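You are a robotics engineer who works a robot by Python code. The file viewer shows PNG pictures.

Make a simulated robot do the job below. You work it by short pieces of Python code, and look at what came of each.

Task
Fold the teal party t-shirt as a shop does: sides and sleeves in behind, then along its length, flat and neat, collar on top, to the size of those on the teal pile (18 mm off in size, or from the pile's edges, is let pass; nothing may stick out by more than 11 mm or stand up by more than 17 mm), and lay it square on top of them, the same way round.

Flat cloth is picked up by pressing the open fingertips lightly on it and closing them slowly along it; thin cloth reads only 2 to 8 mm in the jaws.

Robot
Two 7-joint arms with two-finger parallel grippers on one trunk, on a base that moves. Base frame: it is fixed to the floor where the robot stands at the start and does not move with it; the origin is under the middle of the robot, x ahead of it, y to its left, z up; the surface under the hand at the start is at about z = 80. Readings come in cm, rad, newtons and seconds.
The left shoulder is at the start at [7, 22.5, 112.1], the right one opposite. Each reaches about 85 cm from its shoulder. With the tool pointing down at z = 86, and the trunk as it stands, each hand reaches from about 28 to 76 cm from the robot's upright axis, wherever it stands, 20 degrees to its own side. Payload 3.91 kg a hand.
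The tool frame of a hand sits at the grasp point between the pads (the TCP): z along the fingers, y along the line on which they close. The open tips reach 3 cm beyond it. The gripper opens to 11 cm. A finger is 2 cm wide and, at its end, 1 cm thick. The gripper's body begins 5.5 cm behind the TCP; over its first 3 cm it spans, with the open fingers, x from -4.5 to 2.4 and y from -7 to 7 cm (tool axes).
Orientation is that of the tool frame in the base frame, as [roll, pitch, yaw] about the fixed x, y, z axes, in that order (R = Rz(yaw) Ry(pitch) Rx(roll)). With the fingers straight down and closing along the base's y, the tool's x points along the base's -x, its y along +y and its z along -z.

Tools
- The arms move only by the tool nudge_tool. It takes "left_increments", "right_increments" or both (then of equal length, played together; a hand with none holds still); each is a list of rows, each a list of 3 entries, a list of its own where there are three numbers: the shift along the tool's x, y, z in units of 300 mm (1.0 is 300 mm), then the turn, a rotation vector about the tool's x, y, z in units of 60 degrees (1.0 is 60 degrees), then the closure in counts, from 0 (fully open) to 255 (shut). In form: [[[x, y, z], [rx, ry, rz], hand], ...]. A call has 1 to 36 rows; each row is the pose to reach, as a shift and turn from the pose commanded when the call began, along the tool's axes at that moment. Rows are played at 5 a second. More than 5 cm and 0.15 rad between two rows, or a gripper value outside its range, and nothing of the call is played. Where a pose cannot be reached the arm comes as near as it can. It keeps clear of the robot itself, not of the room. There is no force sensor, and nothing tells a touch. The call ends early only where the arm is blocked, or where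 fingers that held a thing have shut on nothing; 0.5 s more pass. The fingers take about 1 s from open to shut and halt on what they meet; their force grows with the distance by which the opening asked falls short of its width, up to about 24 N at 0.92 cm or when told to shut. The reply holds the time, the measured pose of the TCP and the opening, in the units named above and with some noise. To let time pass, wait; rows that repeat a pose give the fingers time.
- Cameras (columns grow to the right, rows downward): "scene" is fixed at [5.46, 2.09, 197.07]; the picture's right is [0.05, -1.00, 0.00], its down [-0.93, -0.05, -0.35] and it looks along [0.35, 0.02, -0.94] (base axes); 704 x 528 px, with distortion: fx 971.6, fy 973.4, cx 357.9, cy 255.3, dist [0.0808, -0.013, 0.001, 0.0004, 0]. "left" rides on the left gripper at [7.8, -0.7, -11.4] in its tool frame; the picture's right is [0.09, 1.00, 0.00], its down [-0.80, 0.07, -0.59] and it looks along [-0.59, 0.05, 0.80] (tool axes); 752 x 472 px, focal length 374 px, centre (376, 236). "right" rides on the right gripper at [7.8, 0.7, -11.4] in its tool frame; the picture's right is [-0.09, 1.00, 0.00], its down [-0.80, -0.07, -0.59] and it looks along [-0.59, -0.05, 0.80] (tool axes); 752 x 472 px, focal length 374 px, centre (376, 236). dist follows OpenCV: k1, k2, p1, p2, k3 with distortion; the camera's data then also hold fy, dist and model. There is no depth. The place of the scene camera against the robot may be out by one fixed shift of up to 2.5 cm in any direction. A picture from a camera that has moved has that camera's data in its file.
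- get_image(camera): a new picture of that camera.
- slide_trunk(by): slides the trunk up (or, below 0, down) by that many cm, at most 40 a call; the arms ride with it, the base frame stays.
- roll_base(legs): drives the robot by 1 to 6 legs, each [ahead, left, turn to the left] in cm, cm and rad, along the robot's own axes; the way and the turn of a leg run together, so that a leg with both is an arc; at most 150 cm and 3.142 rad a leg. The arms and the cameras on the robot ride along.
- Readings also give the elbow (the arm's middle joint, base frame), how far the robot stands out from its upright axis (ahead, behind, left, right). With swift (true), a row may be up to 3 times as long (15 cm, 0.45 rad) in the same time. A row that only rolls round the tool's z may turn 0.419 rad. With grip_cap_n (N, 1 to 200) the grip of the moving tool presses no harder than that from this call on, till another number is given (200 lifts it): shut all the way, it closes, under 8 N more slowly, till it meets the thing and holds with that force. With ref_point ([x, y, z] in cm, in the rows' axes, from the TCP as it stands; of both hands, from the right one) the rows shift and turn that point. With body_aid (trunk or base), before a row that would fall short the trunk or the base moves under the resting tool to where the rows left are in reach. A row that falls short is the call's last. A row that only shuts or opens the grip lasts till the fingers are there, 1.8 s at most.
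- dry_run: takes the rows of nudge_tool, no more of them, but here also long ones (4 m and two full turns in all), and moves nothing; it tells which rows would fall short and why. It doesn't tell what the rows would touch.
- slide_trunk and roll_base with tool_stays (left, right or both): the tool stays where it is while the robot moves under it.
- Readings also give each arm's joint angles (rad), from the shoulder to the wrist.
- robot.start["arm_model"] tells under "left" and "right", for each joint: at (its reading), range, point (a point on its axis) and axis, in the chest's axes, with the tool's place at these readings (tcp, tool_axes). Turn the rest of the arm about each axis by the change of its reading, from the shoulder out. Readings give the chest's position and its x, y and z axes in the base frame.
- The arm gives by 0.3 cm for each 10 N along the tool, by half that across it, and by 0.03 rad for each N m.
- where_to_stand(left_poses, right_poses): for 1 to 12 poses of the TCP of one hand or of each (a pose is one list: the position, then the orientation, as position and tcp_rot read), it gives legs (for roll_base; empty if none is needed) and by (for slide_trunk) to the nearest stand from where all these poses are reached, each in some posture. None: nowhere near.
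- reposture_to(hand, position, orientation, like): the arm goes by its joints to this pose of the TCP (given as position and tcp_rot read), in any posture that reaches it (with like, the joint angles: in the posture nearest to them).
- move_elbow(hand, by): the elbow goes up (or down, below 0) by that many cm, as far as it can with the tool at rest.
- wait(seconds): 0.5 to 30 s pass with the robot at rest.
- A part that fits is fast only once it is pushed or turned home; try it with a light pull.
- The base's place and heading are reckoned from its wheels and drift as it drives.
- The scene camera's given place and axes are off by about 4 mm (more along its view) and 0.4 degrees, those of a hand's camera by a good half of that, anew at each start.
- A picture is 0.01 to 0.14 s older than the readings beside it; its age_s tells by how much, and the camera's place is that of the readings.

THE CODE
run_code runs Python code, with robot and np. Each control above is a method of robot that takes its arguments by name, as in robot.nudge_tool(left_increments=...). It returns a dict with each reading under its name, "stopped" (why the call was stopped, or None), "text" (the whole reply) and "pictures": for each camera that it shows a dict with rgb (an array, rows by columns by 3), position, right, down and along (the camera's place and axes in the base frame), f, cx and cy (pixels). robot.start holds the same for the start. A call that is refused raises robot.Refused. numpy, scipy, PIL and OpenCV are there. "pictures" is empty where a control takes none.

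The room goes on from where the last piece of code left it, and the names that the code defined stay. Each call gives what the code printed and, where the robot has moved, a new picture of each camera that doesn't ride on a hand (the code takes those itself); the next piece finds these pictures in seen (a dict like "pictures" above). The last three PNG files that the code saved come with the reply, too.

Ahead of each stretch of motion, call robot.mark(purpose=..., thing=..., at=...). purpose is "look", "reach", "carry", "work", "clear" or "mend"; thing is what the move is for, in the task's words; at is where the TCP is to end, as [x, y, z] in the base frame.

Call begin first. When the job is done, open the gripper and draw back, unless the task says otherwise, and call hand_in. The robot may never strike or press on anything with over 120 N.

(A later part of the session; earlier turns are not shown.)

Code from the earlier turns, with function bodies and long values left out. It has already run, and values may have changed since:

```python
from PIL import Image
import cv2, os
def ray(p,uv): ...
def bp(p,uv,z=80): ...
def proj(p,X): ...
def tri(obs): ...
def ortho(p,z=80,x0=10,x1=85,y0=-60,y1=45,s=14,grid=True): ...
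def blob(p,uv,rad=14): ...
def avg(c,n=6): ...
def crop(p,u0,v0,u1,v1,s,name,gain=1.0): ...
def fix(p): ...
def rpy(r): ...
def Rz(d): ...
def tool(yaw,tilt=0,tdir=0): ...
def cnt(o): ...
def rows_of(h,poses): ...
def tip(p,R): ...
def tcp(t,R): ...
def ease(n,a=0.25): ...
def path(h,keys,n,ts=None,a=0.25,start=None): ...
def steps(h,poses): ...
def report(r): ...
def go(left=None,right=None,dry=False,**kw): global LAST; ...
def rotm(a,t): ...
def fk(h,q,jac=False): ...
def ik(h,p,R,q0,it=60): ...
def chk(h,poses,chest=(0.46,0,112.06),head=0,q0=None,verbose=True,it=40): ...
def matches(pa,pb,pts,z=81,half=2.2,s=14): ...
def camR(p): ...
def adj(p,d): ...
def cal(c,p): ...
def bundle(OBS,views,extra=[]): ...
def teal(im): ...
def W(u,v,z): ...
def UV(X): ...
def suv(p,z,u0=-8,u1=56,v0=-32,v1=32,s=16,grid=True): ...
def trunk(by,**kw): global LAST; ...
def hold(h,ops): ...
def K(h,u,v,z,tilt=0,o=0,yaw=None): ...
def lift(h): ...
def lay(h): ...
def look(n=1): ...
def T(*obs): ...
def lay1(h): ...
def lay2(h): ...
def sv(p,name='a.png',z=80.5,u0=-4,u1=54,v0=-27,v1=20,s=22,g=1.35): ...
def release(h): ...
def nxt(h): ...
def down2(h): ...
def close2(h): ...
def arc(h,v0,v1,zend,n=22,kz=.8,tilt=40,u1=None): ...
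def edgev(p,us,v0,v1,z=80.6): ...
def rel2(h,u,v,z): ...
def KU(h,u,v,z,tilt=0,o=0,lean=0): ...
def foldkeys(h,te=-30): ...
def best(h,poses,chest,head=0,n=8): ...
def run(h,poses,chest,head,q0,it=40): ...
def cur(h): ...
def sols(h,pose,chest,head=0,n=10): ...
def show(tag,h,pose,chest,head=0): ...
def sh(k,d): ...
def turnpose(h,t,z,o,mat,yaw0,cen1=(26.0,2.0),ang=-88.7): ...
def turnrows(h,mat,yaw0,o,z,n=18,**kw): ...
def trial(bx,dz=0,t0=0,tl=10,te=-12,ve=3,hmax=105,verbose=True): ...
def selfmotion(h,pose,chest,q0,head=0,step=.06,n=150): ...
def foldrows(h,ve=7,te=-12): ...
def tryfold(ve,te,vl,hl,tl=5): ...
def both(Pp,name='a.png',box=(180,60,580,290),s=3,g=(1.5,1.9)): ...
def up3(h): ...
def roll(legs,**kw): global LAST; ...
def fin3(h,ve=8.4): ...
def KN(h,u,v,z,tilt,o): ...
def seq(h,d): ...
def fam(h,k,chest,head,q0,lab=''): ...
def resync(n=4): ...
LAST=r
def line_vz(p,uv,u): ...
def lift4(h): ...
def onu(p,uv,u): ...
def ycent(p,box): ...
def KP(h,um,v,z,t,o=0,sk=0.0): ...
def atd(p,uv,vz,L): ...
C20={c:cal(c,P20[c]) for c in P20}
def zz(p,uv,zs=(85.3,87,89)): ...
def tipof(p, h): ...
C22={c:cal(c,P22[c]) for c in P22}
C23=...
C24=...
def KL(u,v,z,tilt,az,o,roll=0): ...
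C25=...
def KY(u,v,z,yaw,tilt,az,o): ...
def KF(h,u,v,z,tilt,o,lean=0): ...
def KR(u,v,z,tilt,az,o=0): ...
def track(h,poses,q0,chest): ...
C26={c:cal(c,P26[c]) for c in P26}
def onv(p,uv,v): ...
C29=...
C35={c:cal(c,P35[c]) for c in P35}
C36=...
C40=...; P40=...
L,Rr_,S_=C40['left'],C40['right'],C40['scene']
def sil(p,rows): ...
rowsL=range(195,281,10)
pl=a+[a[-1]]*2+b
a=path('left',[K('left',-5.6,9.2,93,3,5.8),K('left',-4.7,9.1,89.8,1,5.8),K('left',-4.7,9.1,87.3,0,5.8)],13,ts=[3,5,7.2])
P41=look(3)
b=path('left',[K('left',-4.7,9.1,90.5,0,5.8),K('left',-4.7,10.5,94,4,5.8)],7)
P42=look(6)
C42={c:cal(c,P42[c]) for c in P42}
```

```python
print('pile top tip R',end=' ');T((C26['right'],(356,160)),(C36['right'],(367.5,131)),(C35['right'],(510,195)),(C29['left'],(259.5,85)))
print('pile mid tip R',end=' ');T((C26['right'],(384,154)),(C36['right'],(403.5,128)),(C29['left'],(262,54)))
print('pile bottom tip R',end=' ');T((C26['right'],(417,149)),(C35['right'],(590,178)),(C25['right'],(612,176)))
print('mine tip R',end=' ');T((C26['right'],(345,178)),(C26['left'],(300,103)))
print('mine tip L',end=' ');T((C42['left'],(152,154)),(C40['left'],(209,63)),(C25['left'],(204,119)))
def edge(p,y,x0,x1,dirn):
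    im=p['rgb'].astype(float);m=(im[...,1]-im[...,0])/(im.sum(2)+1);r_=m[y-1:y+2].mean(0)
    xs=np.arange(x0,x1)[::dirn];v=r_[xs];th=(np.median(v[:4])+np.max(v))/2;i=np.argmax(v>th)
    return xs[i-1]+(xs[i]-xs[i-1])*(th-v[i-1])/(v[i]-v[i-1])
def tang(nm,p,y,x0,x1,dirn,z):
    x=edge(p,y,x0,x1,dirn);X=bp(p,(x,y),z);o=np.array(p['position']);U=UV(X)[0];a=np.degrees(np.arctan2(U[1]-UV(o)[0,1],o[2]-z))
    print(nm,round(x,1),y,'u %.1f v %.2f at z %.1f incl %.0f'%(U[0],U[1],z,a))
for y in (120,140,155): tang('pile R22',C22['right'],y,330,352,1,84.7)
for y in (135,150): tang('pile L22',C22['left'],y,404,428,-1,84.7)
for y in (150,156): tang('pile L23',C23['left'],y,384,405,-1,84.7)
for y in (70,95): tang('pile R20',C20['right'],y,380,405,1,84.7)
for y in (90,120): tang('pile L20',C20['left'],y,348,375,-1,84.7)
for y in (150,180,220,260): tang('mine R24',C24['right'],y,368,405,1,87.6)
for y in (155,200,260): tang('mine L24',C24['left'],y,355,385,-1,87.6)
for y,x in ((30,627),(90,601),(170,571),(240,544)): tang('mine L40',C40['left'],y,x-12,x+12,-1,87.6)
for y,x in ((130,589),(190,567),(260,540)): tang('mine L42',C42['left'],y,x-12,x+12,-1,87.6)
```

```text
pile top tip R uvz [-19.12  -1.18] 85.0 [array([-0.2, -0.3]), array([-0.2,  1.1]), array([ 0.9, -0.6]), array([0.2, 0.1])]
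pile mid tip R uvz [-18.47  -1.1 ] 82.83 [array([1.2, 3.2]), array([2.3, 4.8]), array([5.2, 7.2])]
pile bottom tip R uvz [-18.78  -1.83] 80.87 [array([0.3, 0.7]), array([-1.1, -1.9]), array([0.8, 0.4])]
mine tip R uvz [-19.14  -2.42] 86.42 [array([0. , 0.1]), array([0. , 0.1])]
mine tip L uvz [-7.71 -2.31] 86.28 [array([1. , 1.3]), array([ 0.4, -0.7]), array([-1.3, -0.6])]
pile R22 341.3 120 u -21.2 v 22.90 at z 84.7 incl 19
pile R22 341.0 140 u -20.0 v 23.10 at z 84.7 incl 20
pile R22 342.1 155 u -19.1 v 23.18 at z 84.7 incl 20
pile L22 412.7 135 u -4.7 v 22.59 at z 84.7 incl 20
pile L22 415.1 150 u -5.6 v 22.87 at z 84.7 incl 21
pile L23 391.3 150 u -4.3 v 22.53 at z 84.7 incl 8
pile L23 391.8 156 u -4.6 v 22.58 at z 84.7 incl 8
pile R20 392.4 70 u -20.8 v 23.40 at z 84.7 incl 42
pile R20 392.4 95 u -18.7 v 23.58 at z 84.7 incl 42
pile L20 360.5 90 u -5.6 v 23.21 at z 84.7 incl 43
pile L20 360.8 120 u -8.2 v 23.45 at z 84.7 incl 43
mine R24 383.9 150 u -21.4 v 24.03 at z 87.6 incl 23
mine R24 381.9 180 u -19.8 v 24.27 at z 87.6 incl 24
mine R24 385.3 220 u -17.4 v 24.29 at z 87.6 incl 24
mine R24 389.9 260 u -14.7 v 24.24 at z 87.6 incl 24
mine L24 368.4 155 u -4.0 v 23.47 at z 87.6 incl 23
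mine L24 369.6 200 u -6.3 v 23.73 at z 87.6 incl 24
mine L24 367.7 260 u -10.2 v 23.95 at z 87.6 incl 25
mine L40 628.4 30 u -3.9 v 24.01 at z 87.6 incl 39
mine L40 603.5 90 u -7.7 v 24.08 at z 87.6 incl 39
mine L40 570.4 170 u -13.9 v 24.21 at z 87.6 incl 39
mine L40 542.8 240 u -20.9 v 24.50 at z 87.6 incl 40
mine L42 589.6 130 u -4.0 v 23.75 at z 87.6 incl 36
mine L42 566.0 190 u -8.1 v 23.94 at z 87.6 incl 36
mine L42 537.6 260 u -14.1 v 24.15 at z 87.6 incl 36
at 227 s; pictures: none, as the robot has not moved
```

```python
a=path('left',[KN('left',-4.6,17.5,91.5,20,4.5),KN('left',-4.6,19.4,89.2,25,4.5),KN('left',-4.6,19.7,87.85,25,4.5)],11,ts=[3,4.6,6])
b=path('left',[KN('left',-4.6,21.4,87.8,25,4.5)],6,start=a[-1])
pl=a+b
r=go(pl,None,dry=True)
if 'every row' in r['text']:
    robot.mark(purpose="work",thing="top half of the folded teal party t-shirt",at=[float(x) for x in pl[-1][0]])
    r=go(pl,None)
    P43=look(8); C43={c:cal(c,P43[c]) for c in P43}
    Image.fromarray(np.hstack([cv2.resize(np.clip(Pp['scene']['rgb'][150:255,595:704].astype(float)*1.9,0,255).astype(np.uint8),None,fx=6,fy=6,interpolation=cv2.INTER_CUBIC) for Pp in (P42,P43)])).save('a.png')
```

```text
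left max step [2.17 0.06]
every row is in reach
t 231.2 stopped None
left [ 76.27 -26.72  91.52] err [-0.06  0.06  0.05] rot err [0.26 0.24 0.19] open 4.37 q [1.618, -0.014, -2.122, 1.045, -0.96, -0.105, 1.234] elbow [49.2, -7.3, 127.7]
right [ 46.62 -47.02  87.95] err [-0.04  0.05  0.18] rot err [0.21 0.09 0.17] open 0.0 q [-0.934, -0.016, 0.126, 2.269, -0.361, -0.271, -1.564] elbow [-3.7, -50.0, 107.9]
[]
at 231 s; pictures: scene, s.png, h.png, a.png
```

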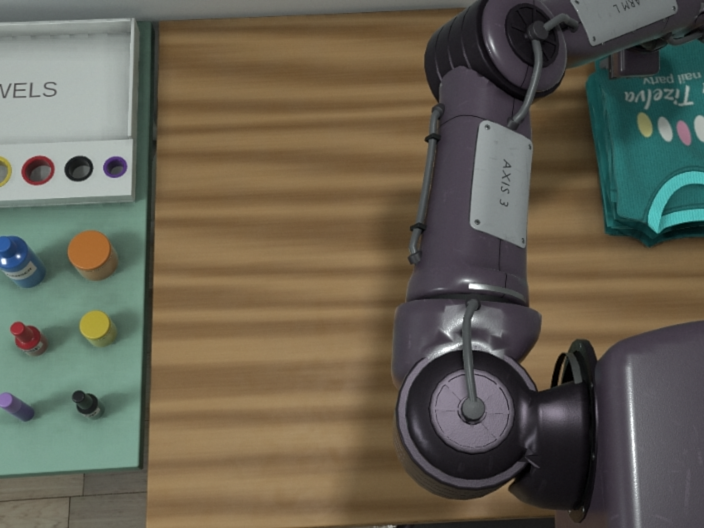

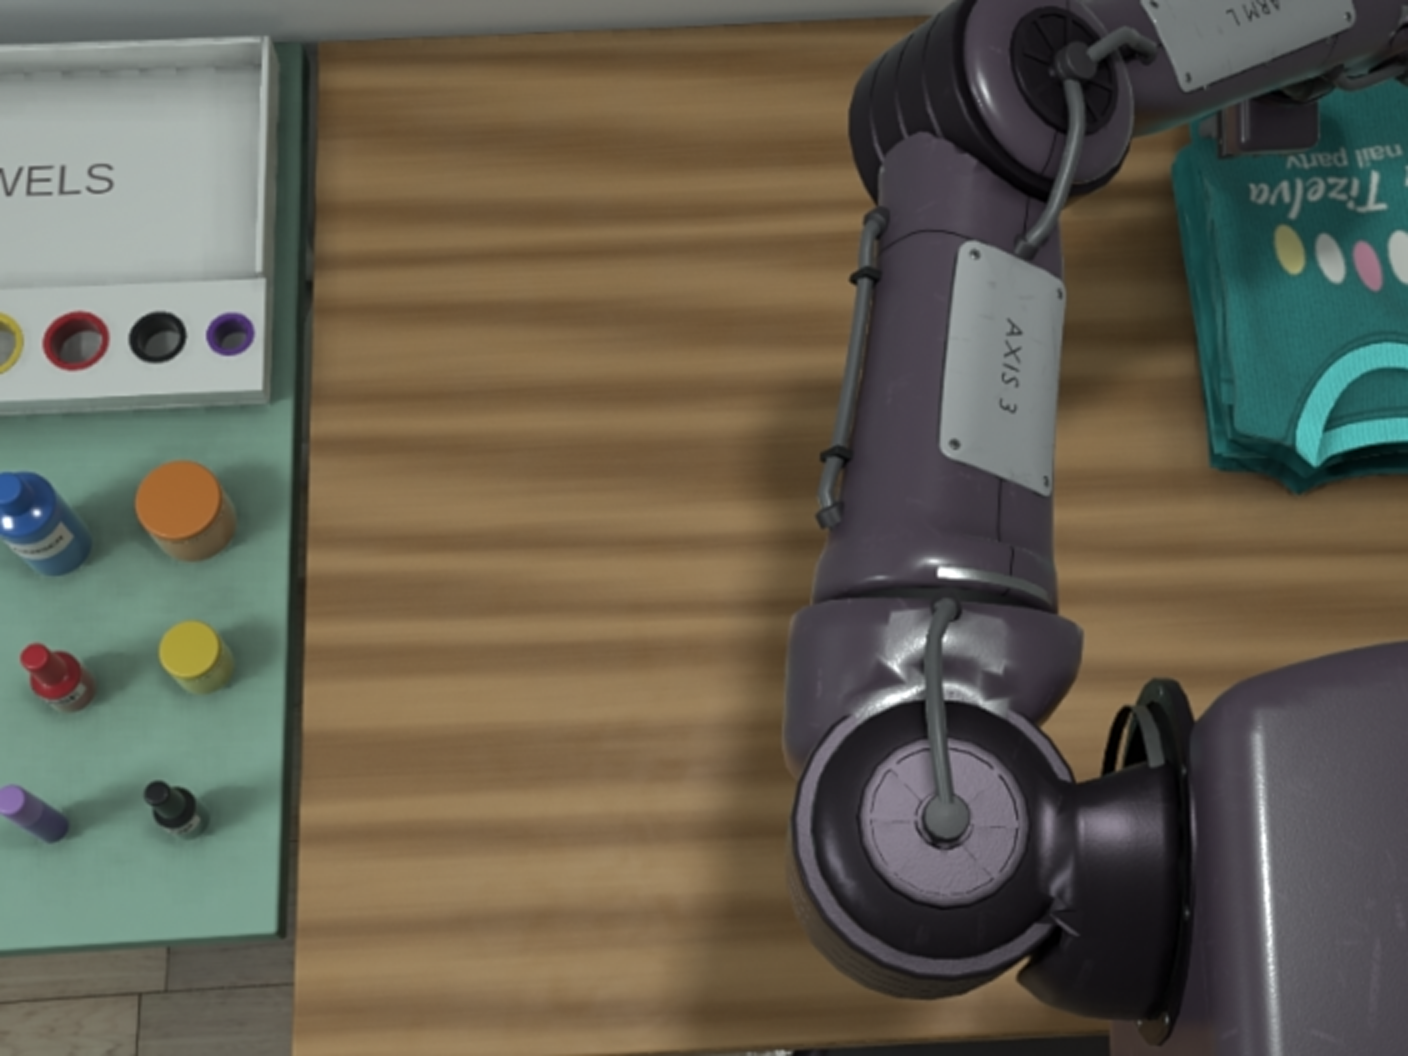

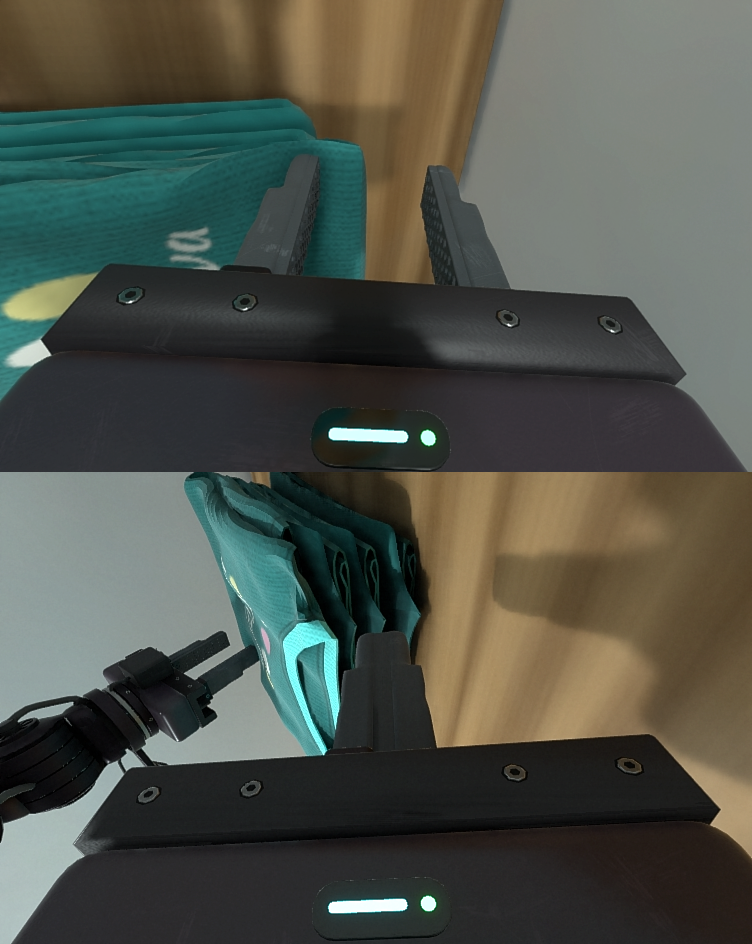

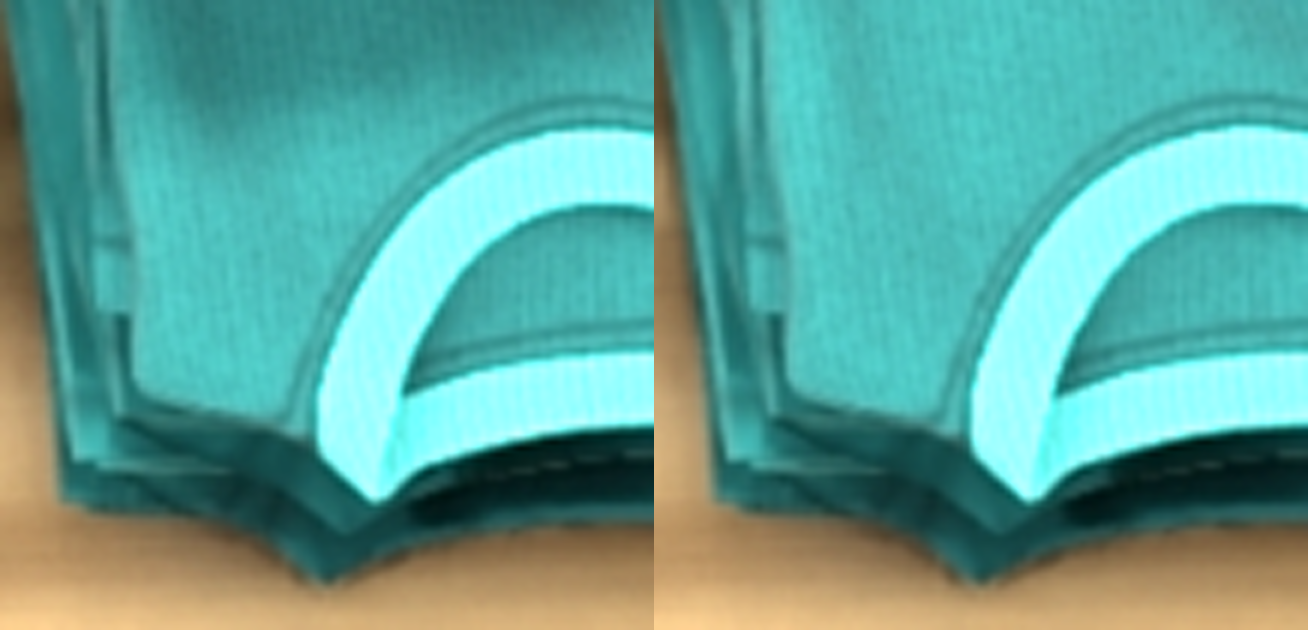

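```python
pl=path('left',[KN('left',-4.6,21.45,87.55,25,4.5),KN('left',-4.6,22.6,87.53,25,4.5)],7,ts=[1,3])
r=go(pl,None)
P44=look(8); C44={c:cal(c,P44[c]) for c in P44}
Image.fromarray(np.hstack([cv2.resize(np.clip(Pp['scene']['rgb'][150:255,595:704].astype(float)*1.9,0,255).astype(np.uint8),None,fx=6,fy=6,interpolation=cv2.INTER_CUBIC) for Pp in (P43,P44)])).save('a.png')
for Cx in (C43,C44):
    for y in (155,200,260): tang('mine',Cx['left'],y,335,385,-1,87.6)
```

```text
t 232.9 stopped None
left [ 77.38 -26.62  91.25] err [-0.14  0.04  0.05] rot err [0.21 0.24 0.08] open 4.37 q [1.599, -0.035, -2.129, 0.974, -0.948, -0.077, 1.197] elbow [49.11, -7.9, 127.1]
right [ 46.61 -47.03  87.95] err [-0.05  0.04  0.18] rot err [0.21 0.09 0.17] open 0.0 q [-0.934, -0.016, 0.126, 2.269, -0.361, -0.271, -1.564] elbow [-3.7, -50.0, 107.9]
[]
mine 362.5 155 u -3.8 v 23.34 at z 87.6 incl 25
mine 365.3 200 u -6.1 v 23.66 at z 87.6 incl 26
mine 364.5 260 u -10.0 v 23.92 at z 87.6 incl 27
mine 346.3 155 u -3.6 v 23.56 at z 87.6 incl 22
mine 348.7 200 u -5.8 v 23.78 at z 87.6 incl 23
mine 349.1 260 u -9.5 v 23.99 at z 87.6 incl 24
at 233 s; pictures: scene, s.png, h.png, a.png
```

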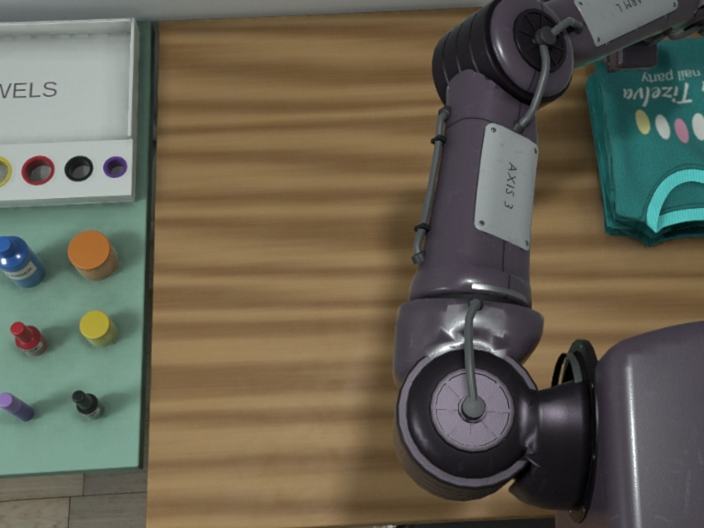

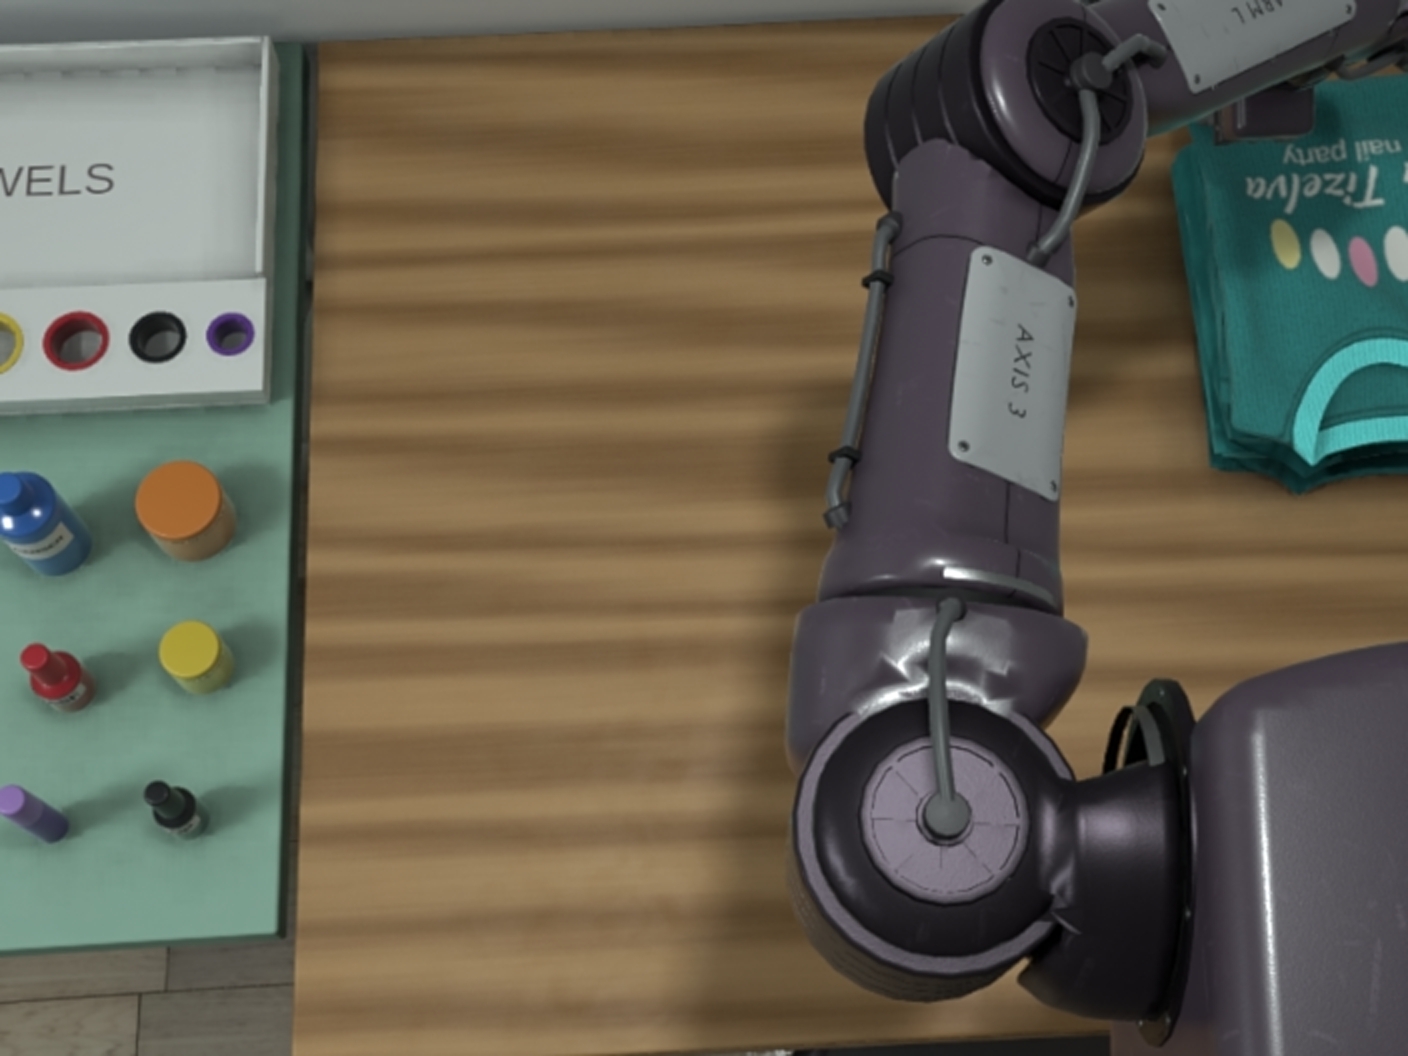

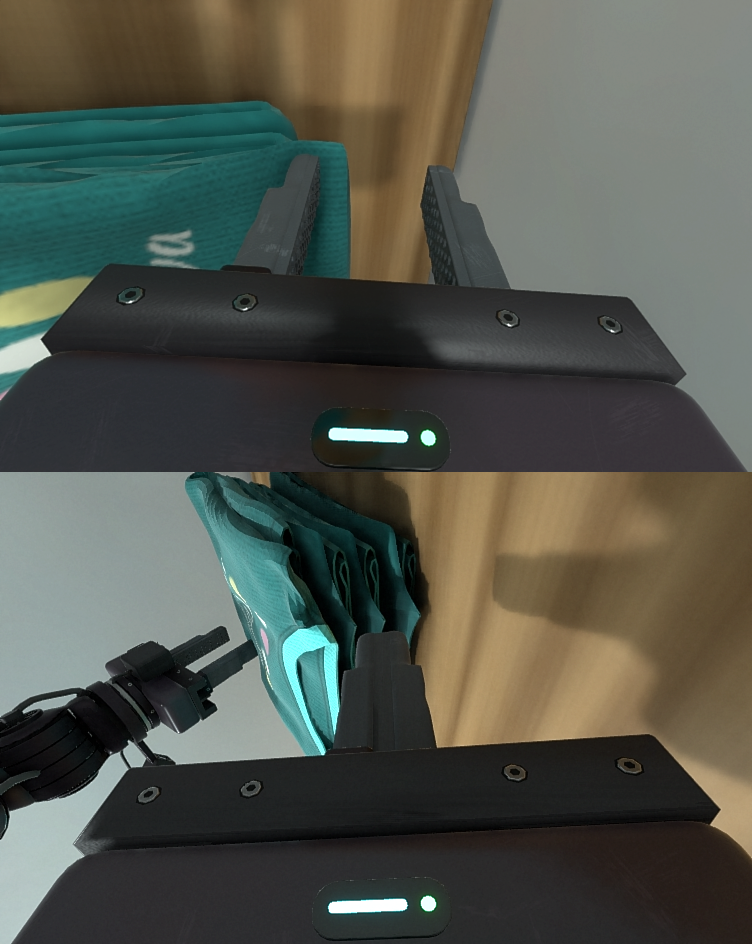

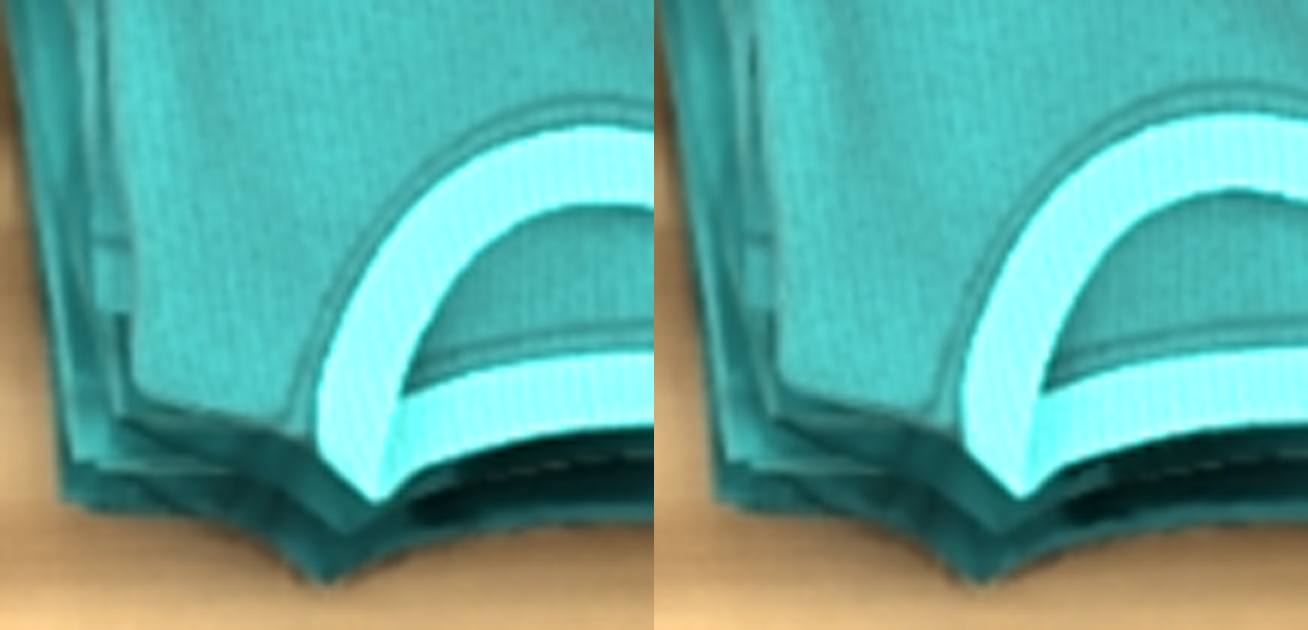

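```python
kl=[KN('left',-4.6,22.6,89.6,25,4.5),KN('left',-4.6,19.5,90.3,25,4.5),KN('left',-4.6,18.0,89.3,25,4.5),KN('left',-4.6,18.0,87.45,25,4.5)]
kr=[KR(-21.5,-5.5,90.5,54,6,1.5),KN('right',-21.4,6,93,40,4),KN('right',-21.2,17.6,90,27,4.5),KN('right',-21.2,18.2,87.3,25,4.5)]
pl={'left':path('left',kl,22,ts=[1.8,4.6,7.6,10]),'right':path('right',kr,22,ts=[1.8,4.6,7.6,10])}
for o in track('right',pl['right'],np.array(LAST['right_joint angles']),np.array(LAST['chest position']))[1::4]: print(o[0].round(2),o[1].round(0))
r=go(pl['left'],pl['right'],dry=True)
if 'every row' in r['text']:
    robot.mark(purpose="reach",thing="sides of the folded teal party t-shirt",at=[float(x) for x in pl['right'][-1][0]])
    r=go(pl['left'],pl['right'])
    P45=look(6); C45={c:cal(c,P45[c]) for c in P45}
```

```text
[-0.93 -0.02  0.12  2.3  -0.35 -0.34 -1.56] [ -4. -50. 108.]
[-0.79 -0.06  0.06  2.44 -0.29 -0.74 -1.54] [ -1. -49. 105.]
[-0.2   0.04 -0.15  2.21  0.09 -1.29 -1.61] [ 15. -51.  98.]
[ 0.26 -0.02 -0.14  1.71  0.08 -1.43 -1.61] [ 29. -49.  99.]
[ 0.37 -0.04 -0.13  1.51  0.08 -1.43 -1.61] [ 32. -49. 100.]
[ 0.37 -0.05 -0.13  1.47  0.07 -1.41 -1.61] [ 32. -49. 100.]
left max step [0.86 0.  ]
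right max step [3.12 0.06]
every row is in reach
t 238.3 stopped None
left [ 72.87 -27.07  91.14] err [-0.08  0.05  0.02] rot err [0.21 0.24 0.08] open 4.37 q [1.625, 0.042, -2.087, 1.216, -0.993, -0.201, 1.314] elbow [49.2, -5.6, 128.0]
right [ 74.77 -43.56  91.19] err [-0.03  0.06  0.22] rot err [ 0.12 -0.06 -0.12] open 4.37 q [0.358, -0.03, -0.122, 1.51, -0.016, -1.426, -1.522] elbow [31.6, -49.0, 100.0]
[]
at 238 s; pictures: scene, s.png, h.png
```

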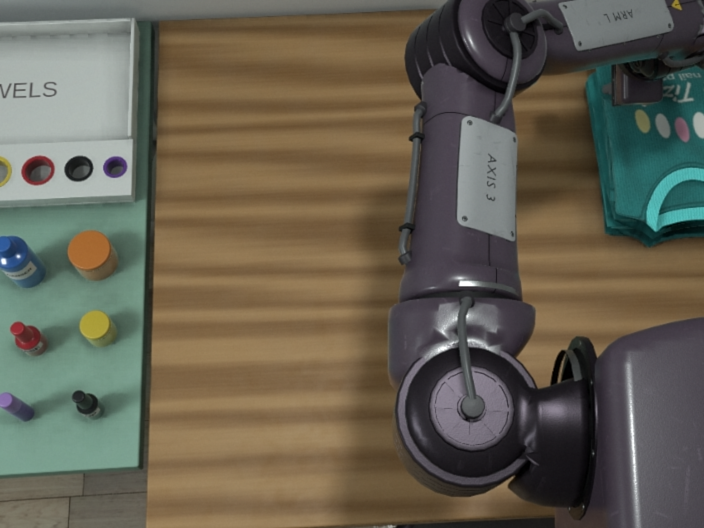

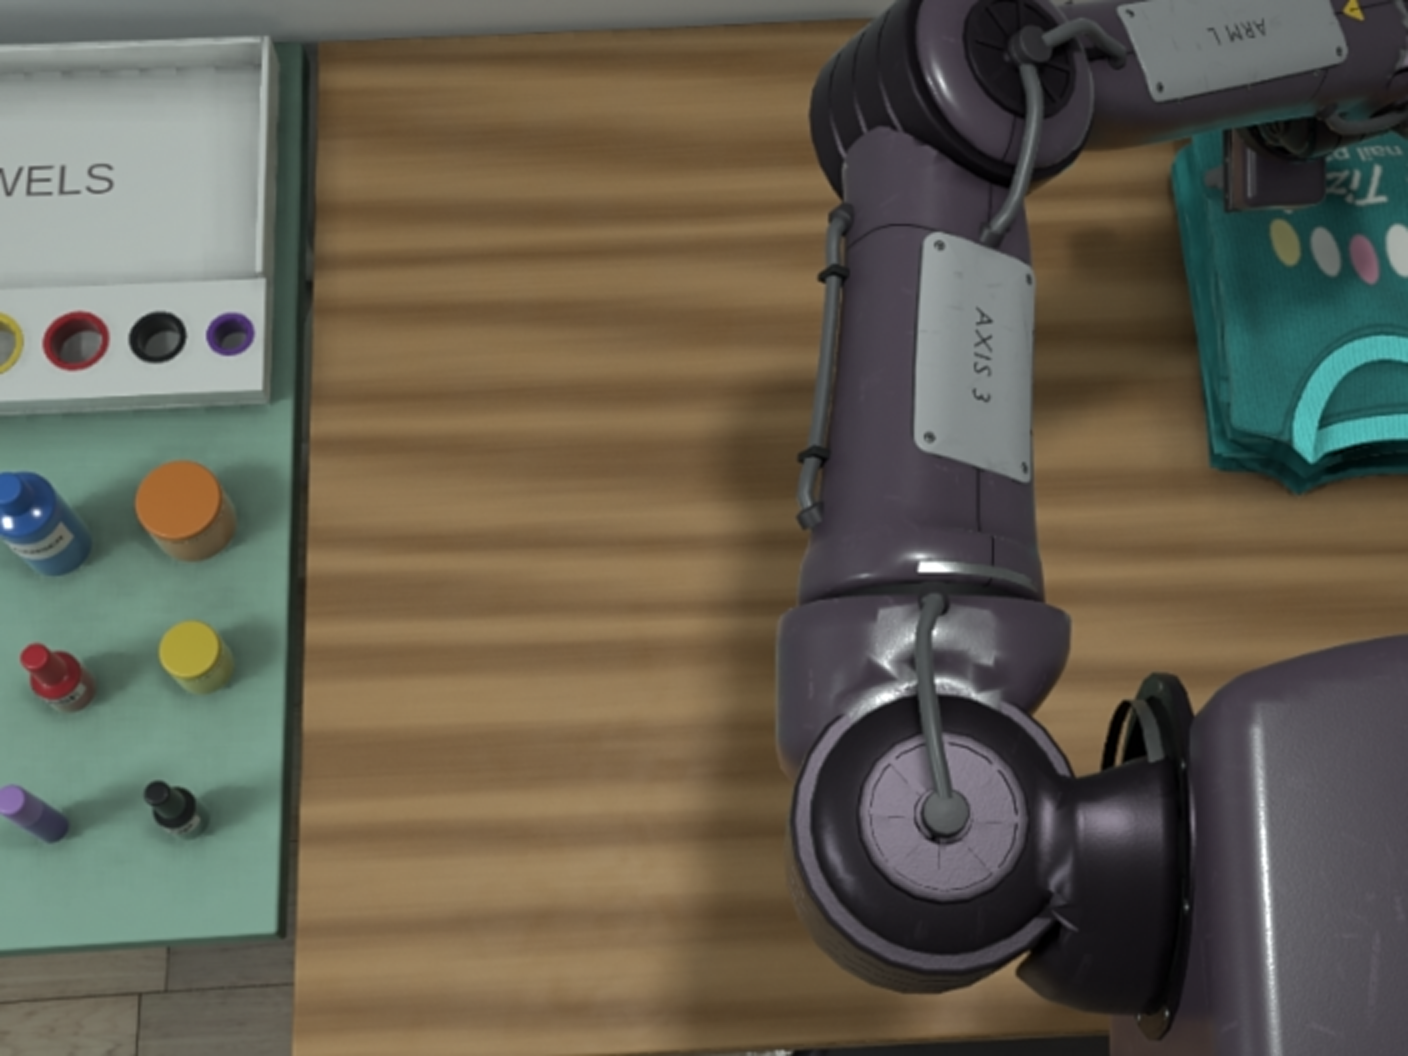

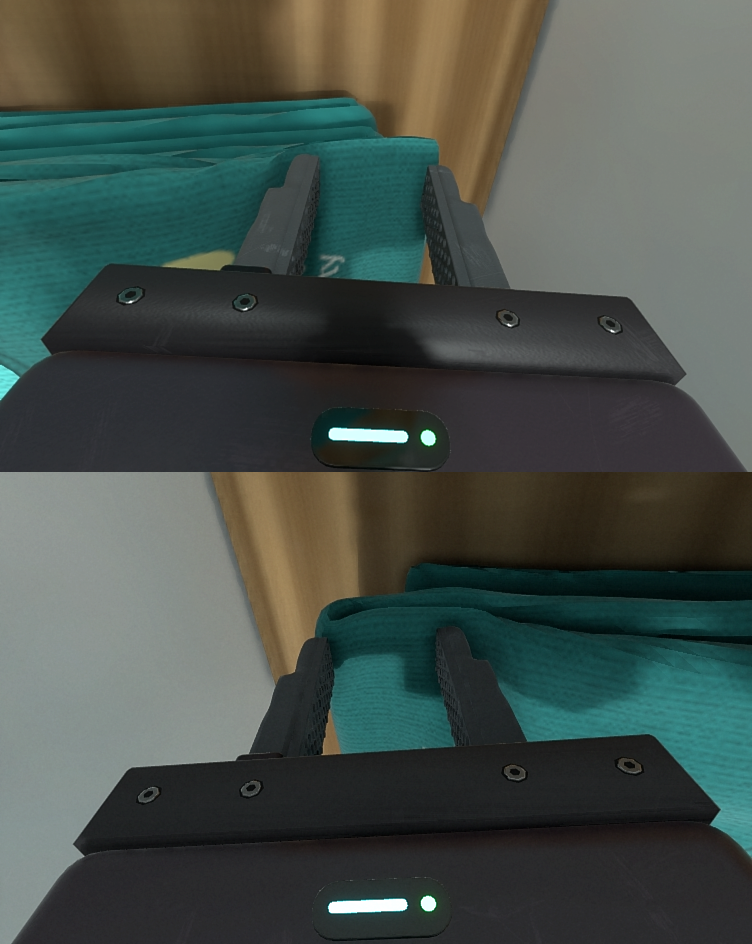

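```python
pl={'left':path('left',[KN('left',-4.6,19.5,87.42,25,4.5)],7),'right':path('right',[KN('right',-21.2,19.7,87.24,25,4.5)],7)}
robot.mark(purpose="work",thing="top half of the folded teal party t-shirt",at=[float(x) for x in pl['right'][-1][0]])
r=go(pl['left'],pl['right'])
P46=look(8); C46={c:cal(c,P46[c]) for c in P46}
Image.fromarray(np.hstack([cv2.resize(np.clip(Pp['scene']['rgb'][100:255,595:704].astype(float)*1.9,0,255).astype(np.uint8),None,fx=6,fy=6,interpolation=cv2.INTER_CUBIC) for Pp in (P45,P46)])).save('a.png')
def far_edges(Cx):
    p=Cx['left'];x=int(proj(p,W(-3.9,23.7,87.6))[0,0]);y=int(proj(p,W(-3.9,23.7,87.6))[0,1])
    try: tang('L corner',p,y,x-14,x+25,-1,87.6)
    except Exception as e: print(e)
    p=Cx['right']
    for u in (-22,-15):
        x,y=proj(p,W(u,24.2,87.6))[0].astype(int)
        try: tang('R',p,y,x-25,x+14,1,87.6)
        except Exception as e: print(e)
far_edges(C45);far_edges(C46)
```

```text
t 239.9 stopped None
left [ 74.39 -26.99  91.12] err [-0.05 -0.02  0.03] rot err [0.14 0.34 0.08] open 4.37 q [1.613, 0.021, -2.091, 1.14, -0.981, -0.169, 1.271] elbow [49.2, -6.2, 127.7]
right [ 76.25 -43.34  91.15] err [-0.04  0.13  0.24] rot err [ 0.12 -0.   -0.12] open 4.39 q [0.407, -0.035, -0.122, 1.442, -0.017, -1.408, -1.518] elbow [33.0, -48.9, 100.7]
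[]
L corner 438.3 152 u -3.9 v 23.69 at z 87.6 incl 37
R 320.1 142 u -22.1 v 23.86 at z 87.6 incl 36
R 335.9 255 u -15.0 v 24.28 at z 87.6 incl 37
L corner 415.2 154 u -3.9 v 23.89 at z 87.6 incl 34
R 342.5 144 u -22.0 v 24.10 at z 87.6 incl 33
R 354.6 260 u -15.0 v 24.49 at z 87.6 incl 34
at 240 s; pictures: scene, s.png, h.png, a.png
```

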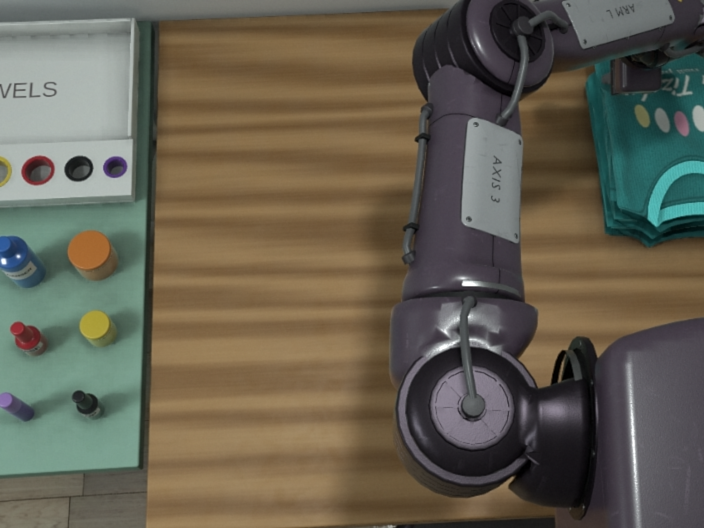

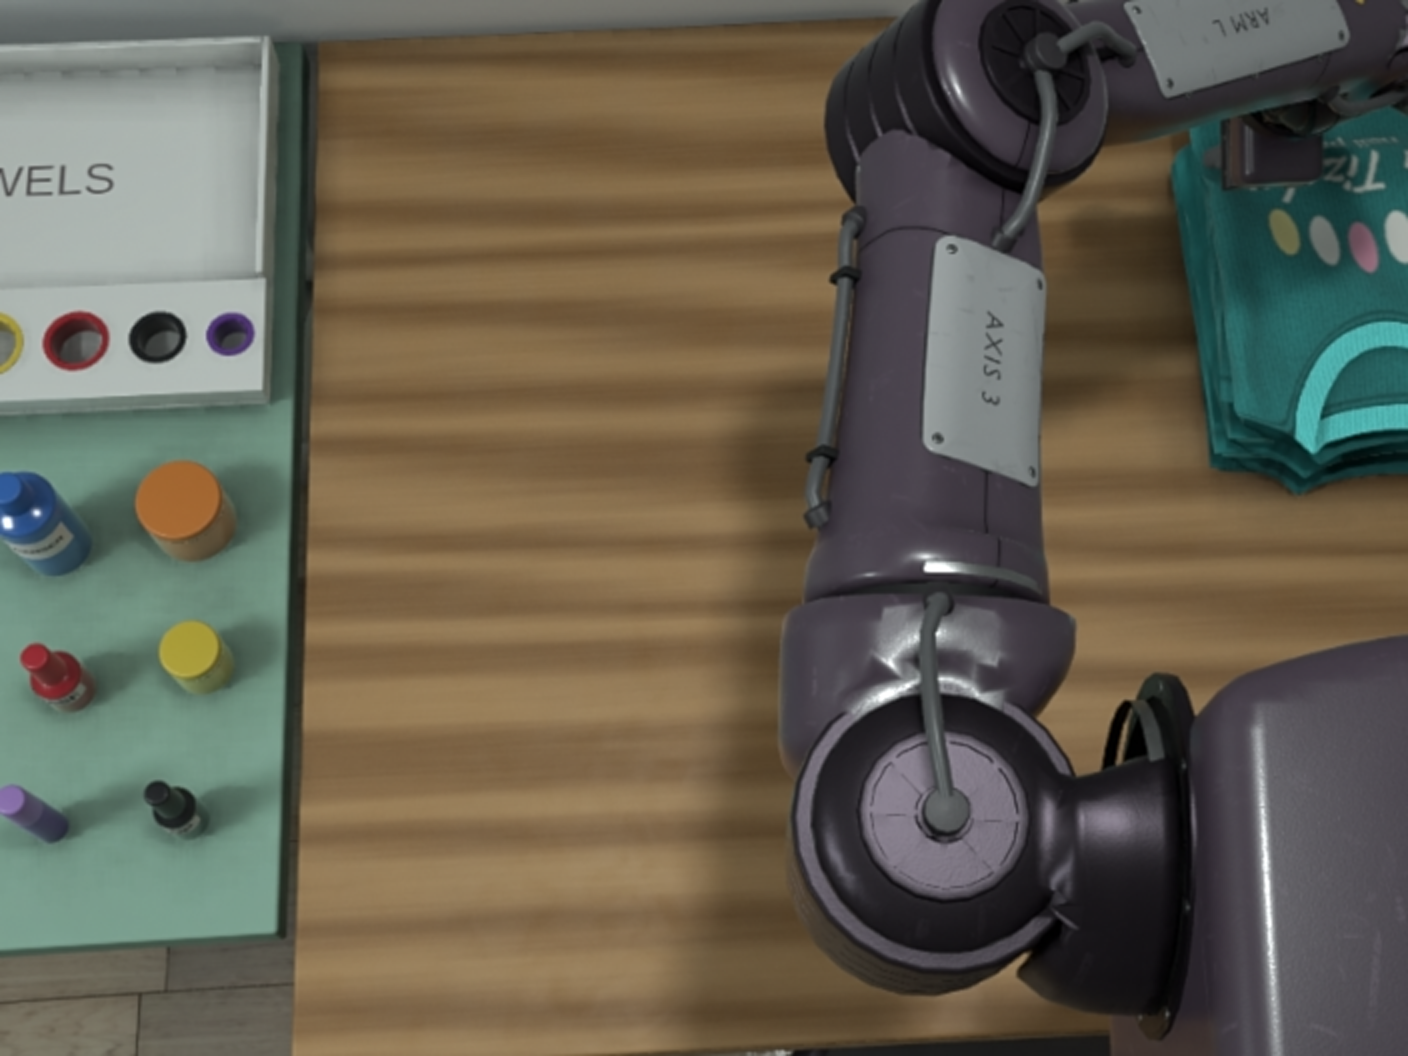

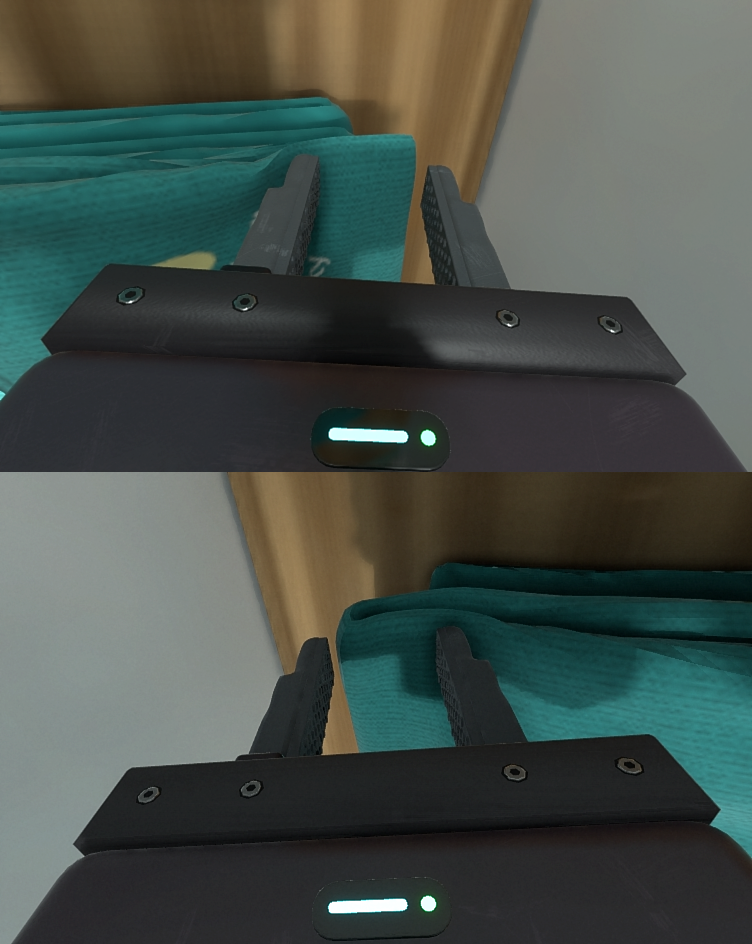

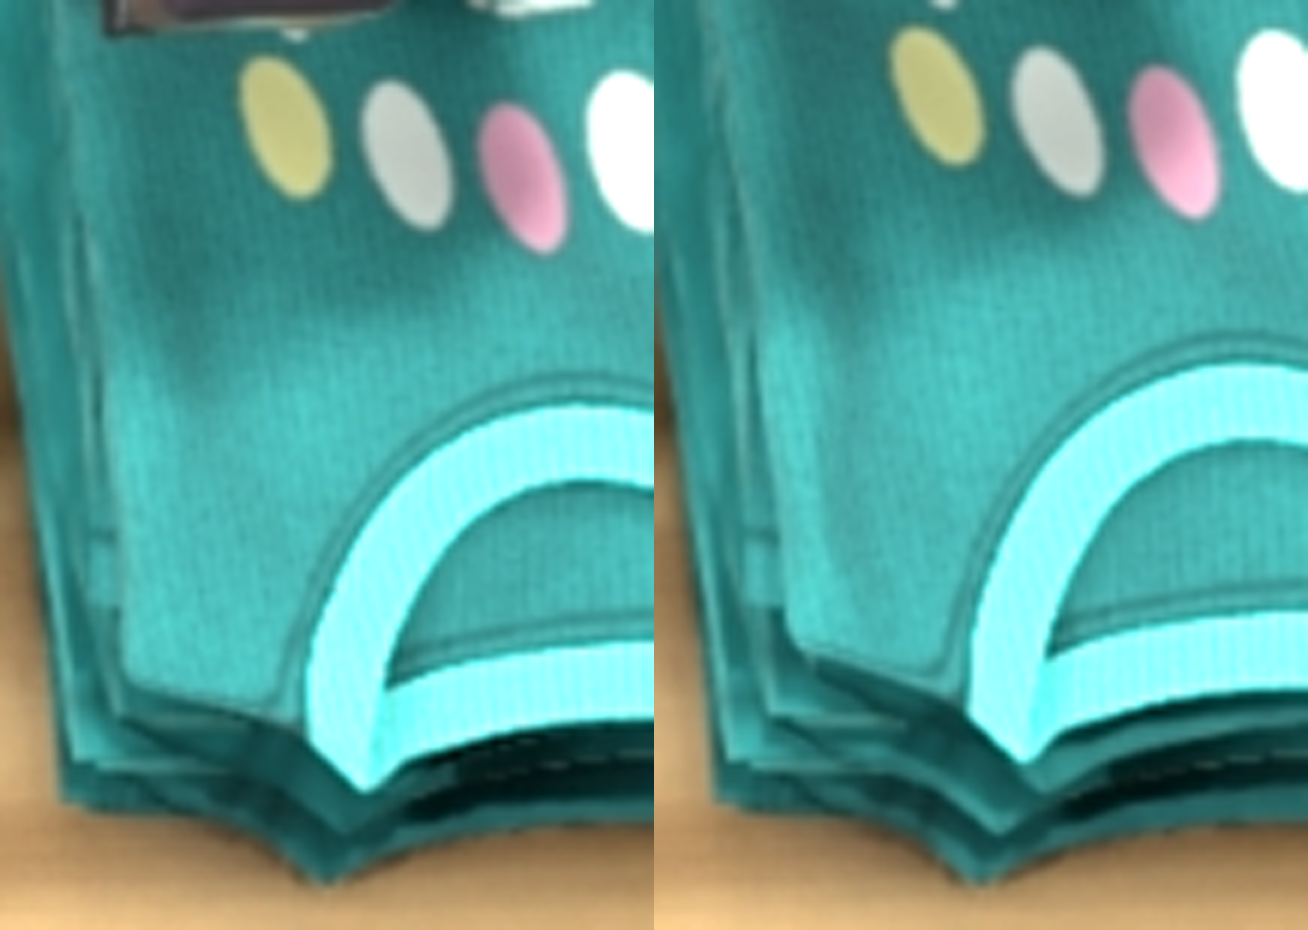

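```python
pl={'left':path('left',[KN('left',-4.6,20.5,87.42,25,4.5)],8),'right':path('right',[KN('right',-21.2,21.6,87.22,25,4.5)],8)}
r=go(pl['left'],pl['right'])
P47=look(8); C47={c:cal(c,P47[c]) for c in P47}
Image.fromarray(np.hstack([cv2.resize(np.clip(Pp['scene']['rgb'][100:255,595:704].astype(float)*1.9,0,255).astype(np.uint8),None,fx=6,fy=6,interpolation=cv2.INTER_CUBIC) for Pp in (P46,P47)])).save('a.png')
far_edges(C47)
```

```text
t 242.1 stopped None
left [ 75.33 -26.93  91.15] err [-0.1  -0.06  0.06] rot err [0.14 0.34 0.08] open 4.37 q [1.606, 0.007, -2.093, 1.091, -0.976, -0.15, 1.243] elbow [49.2, -6.7, 127.5]
right [ 78.13 -43.21  91.17] err [-0.05  0.07  0.28] rot err [ 0.12 -0.   -0.  ] open 4.39 q [0.469, -0.042, -0.117, 1.353, -0.023, -1.382, -1.517] elbow [34.6, -48.7, 101.6]
[]
L corner 401.5 155 u -3.9 v 24.16 at z 87.6 incl 31
R 368.6 148 u -22.0 v 24.67 at z 87.6 incl 29
R 376.9 268 u -14.8 v 25.00 at z 87.6 incl 30
at 242 s; pictures: scene, s.png, h.png, a.png
```

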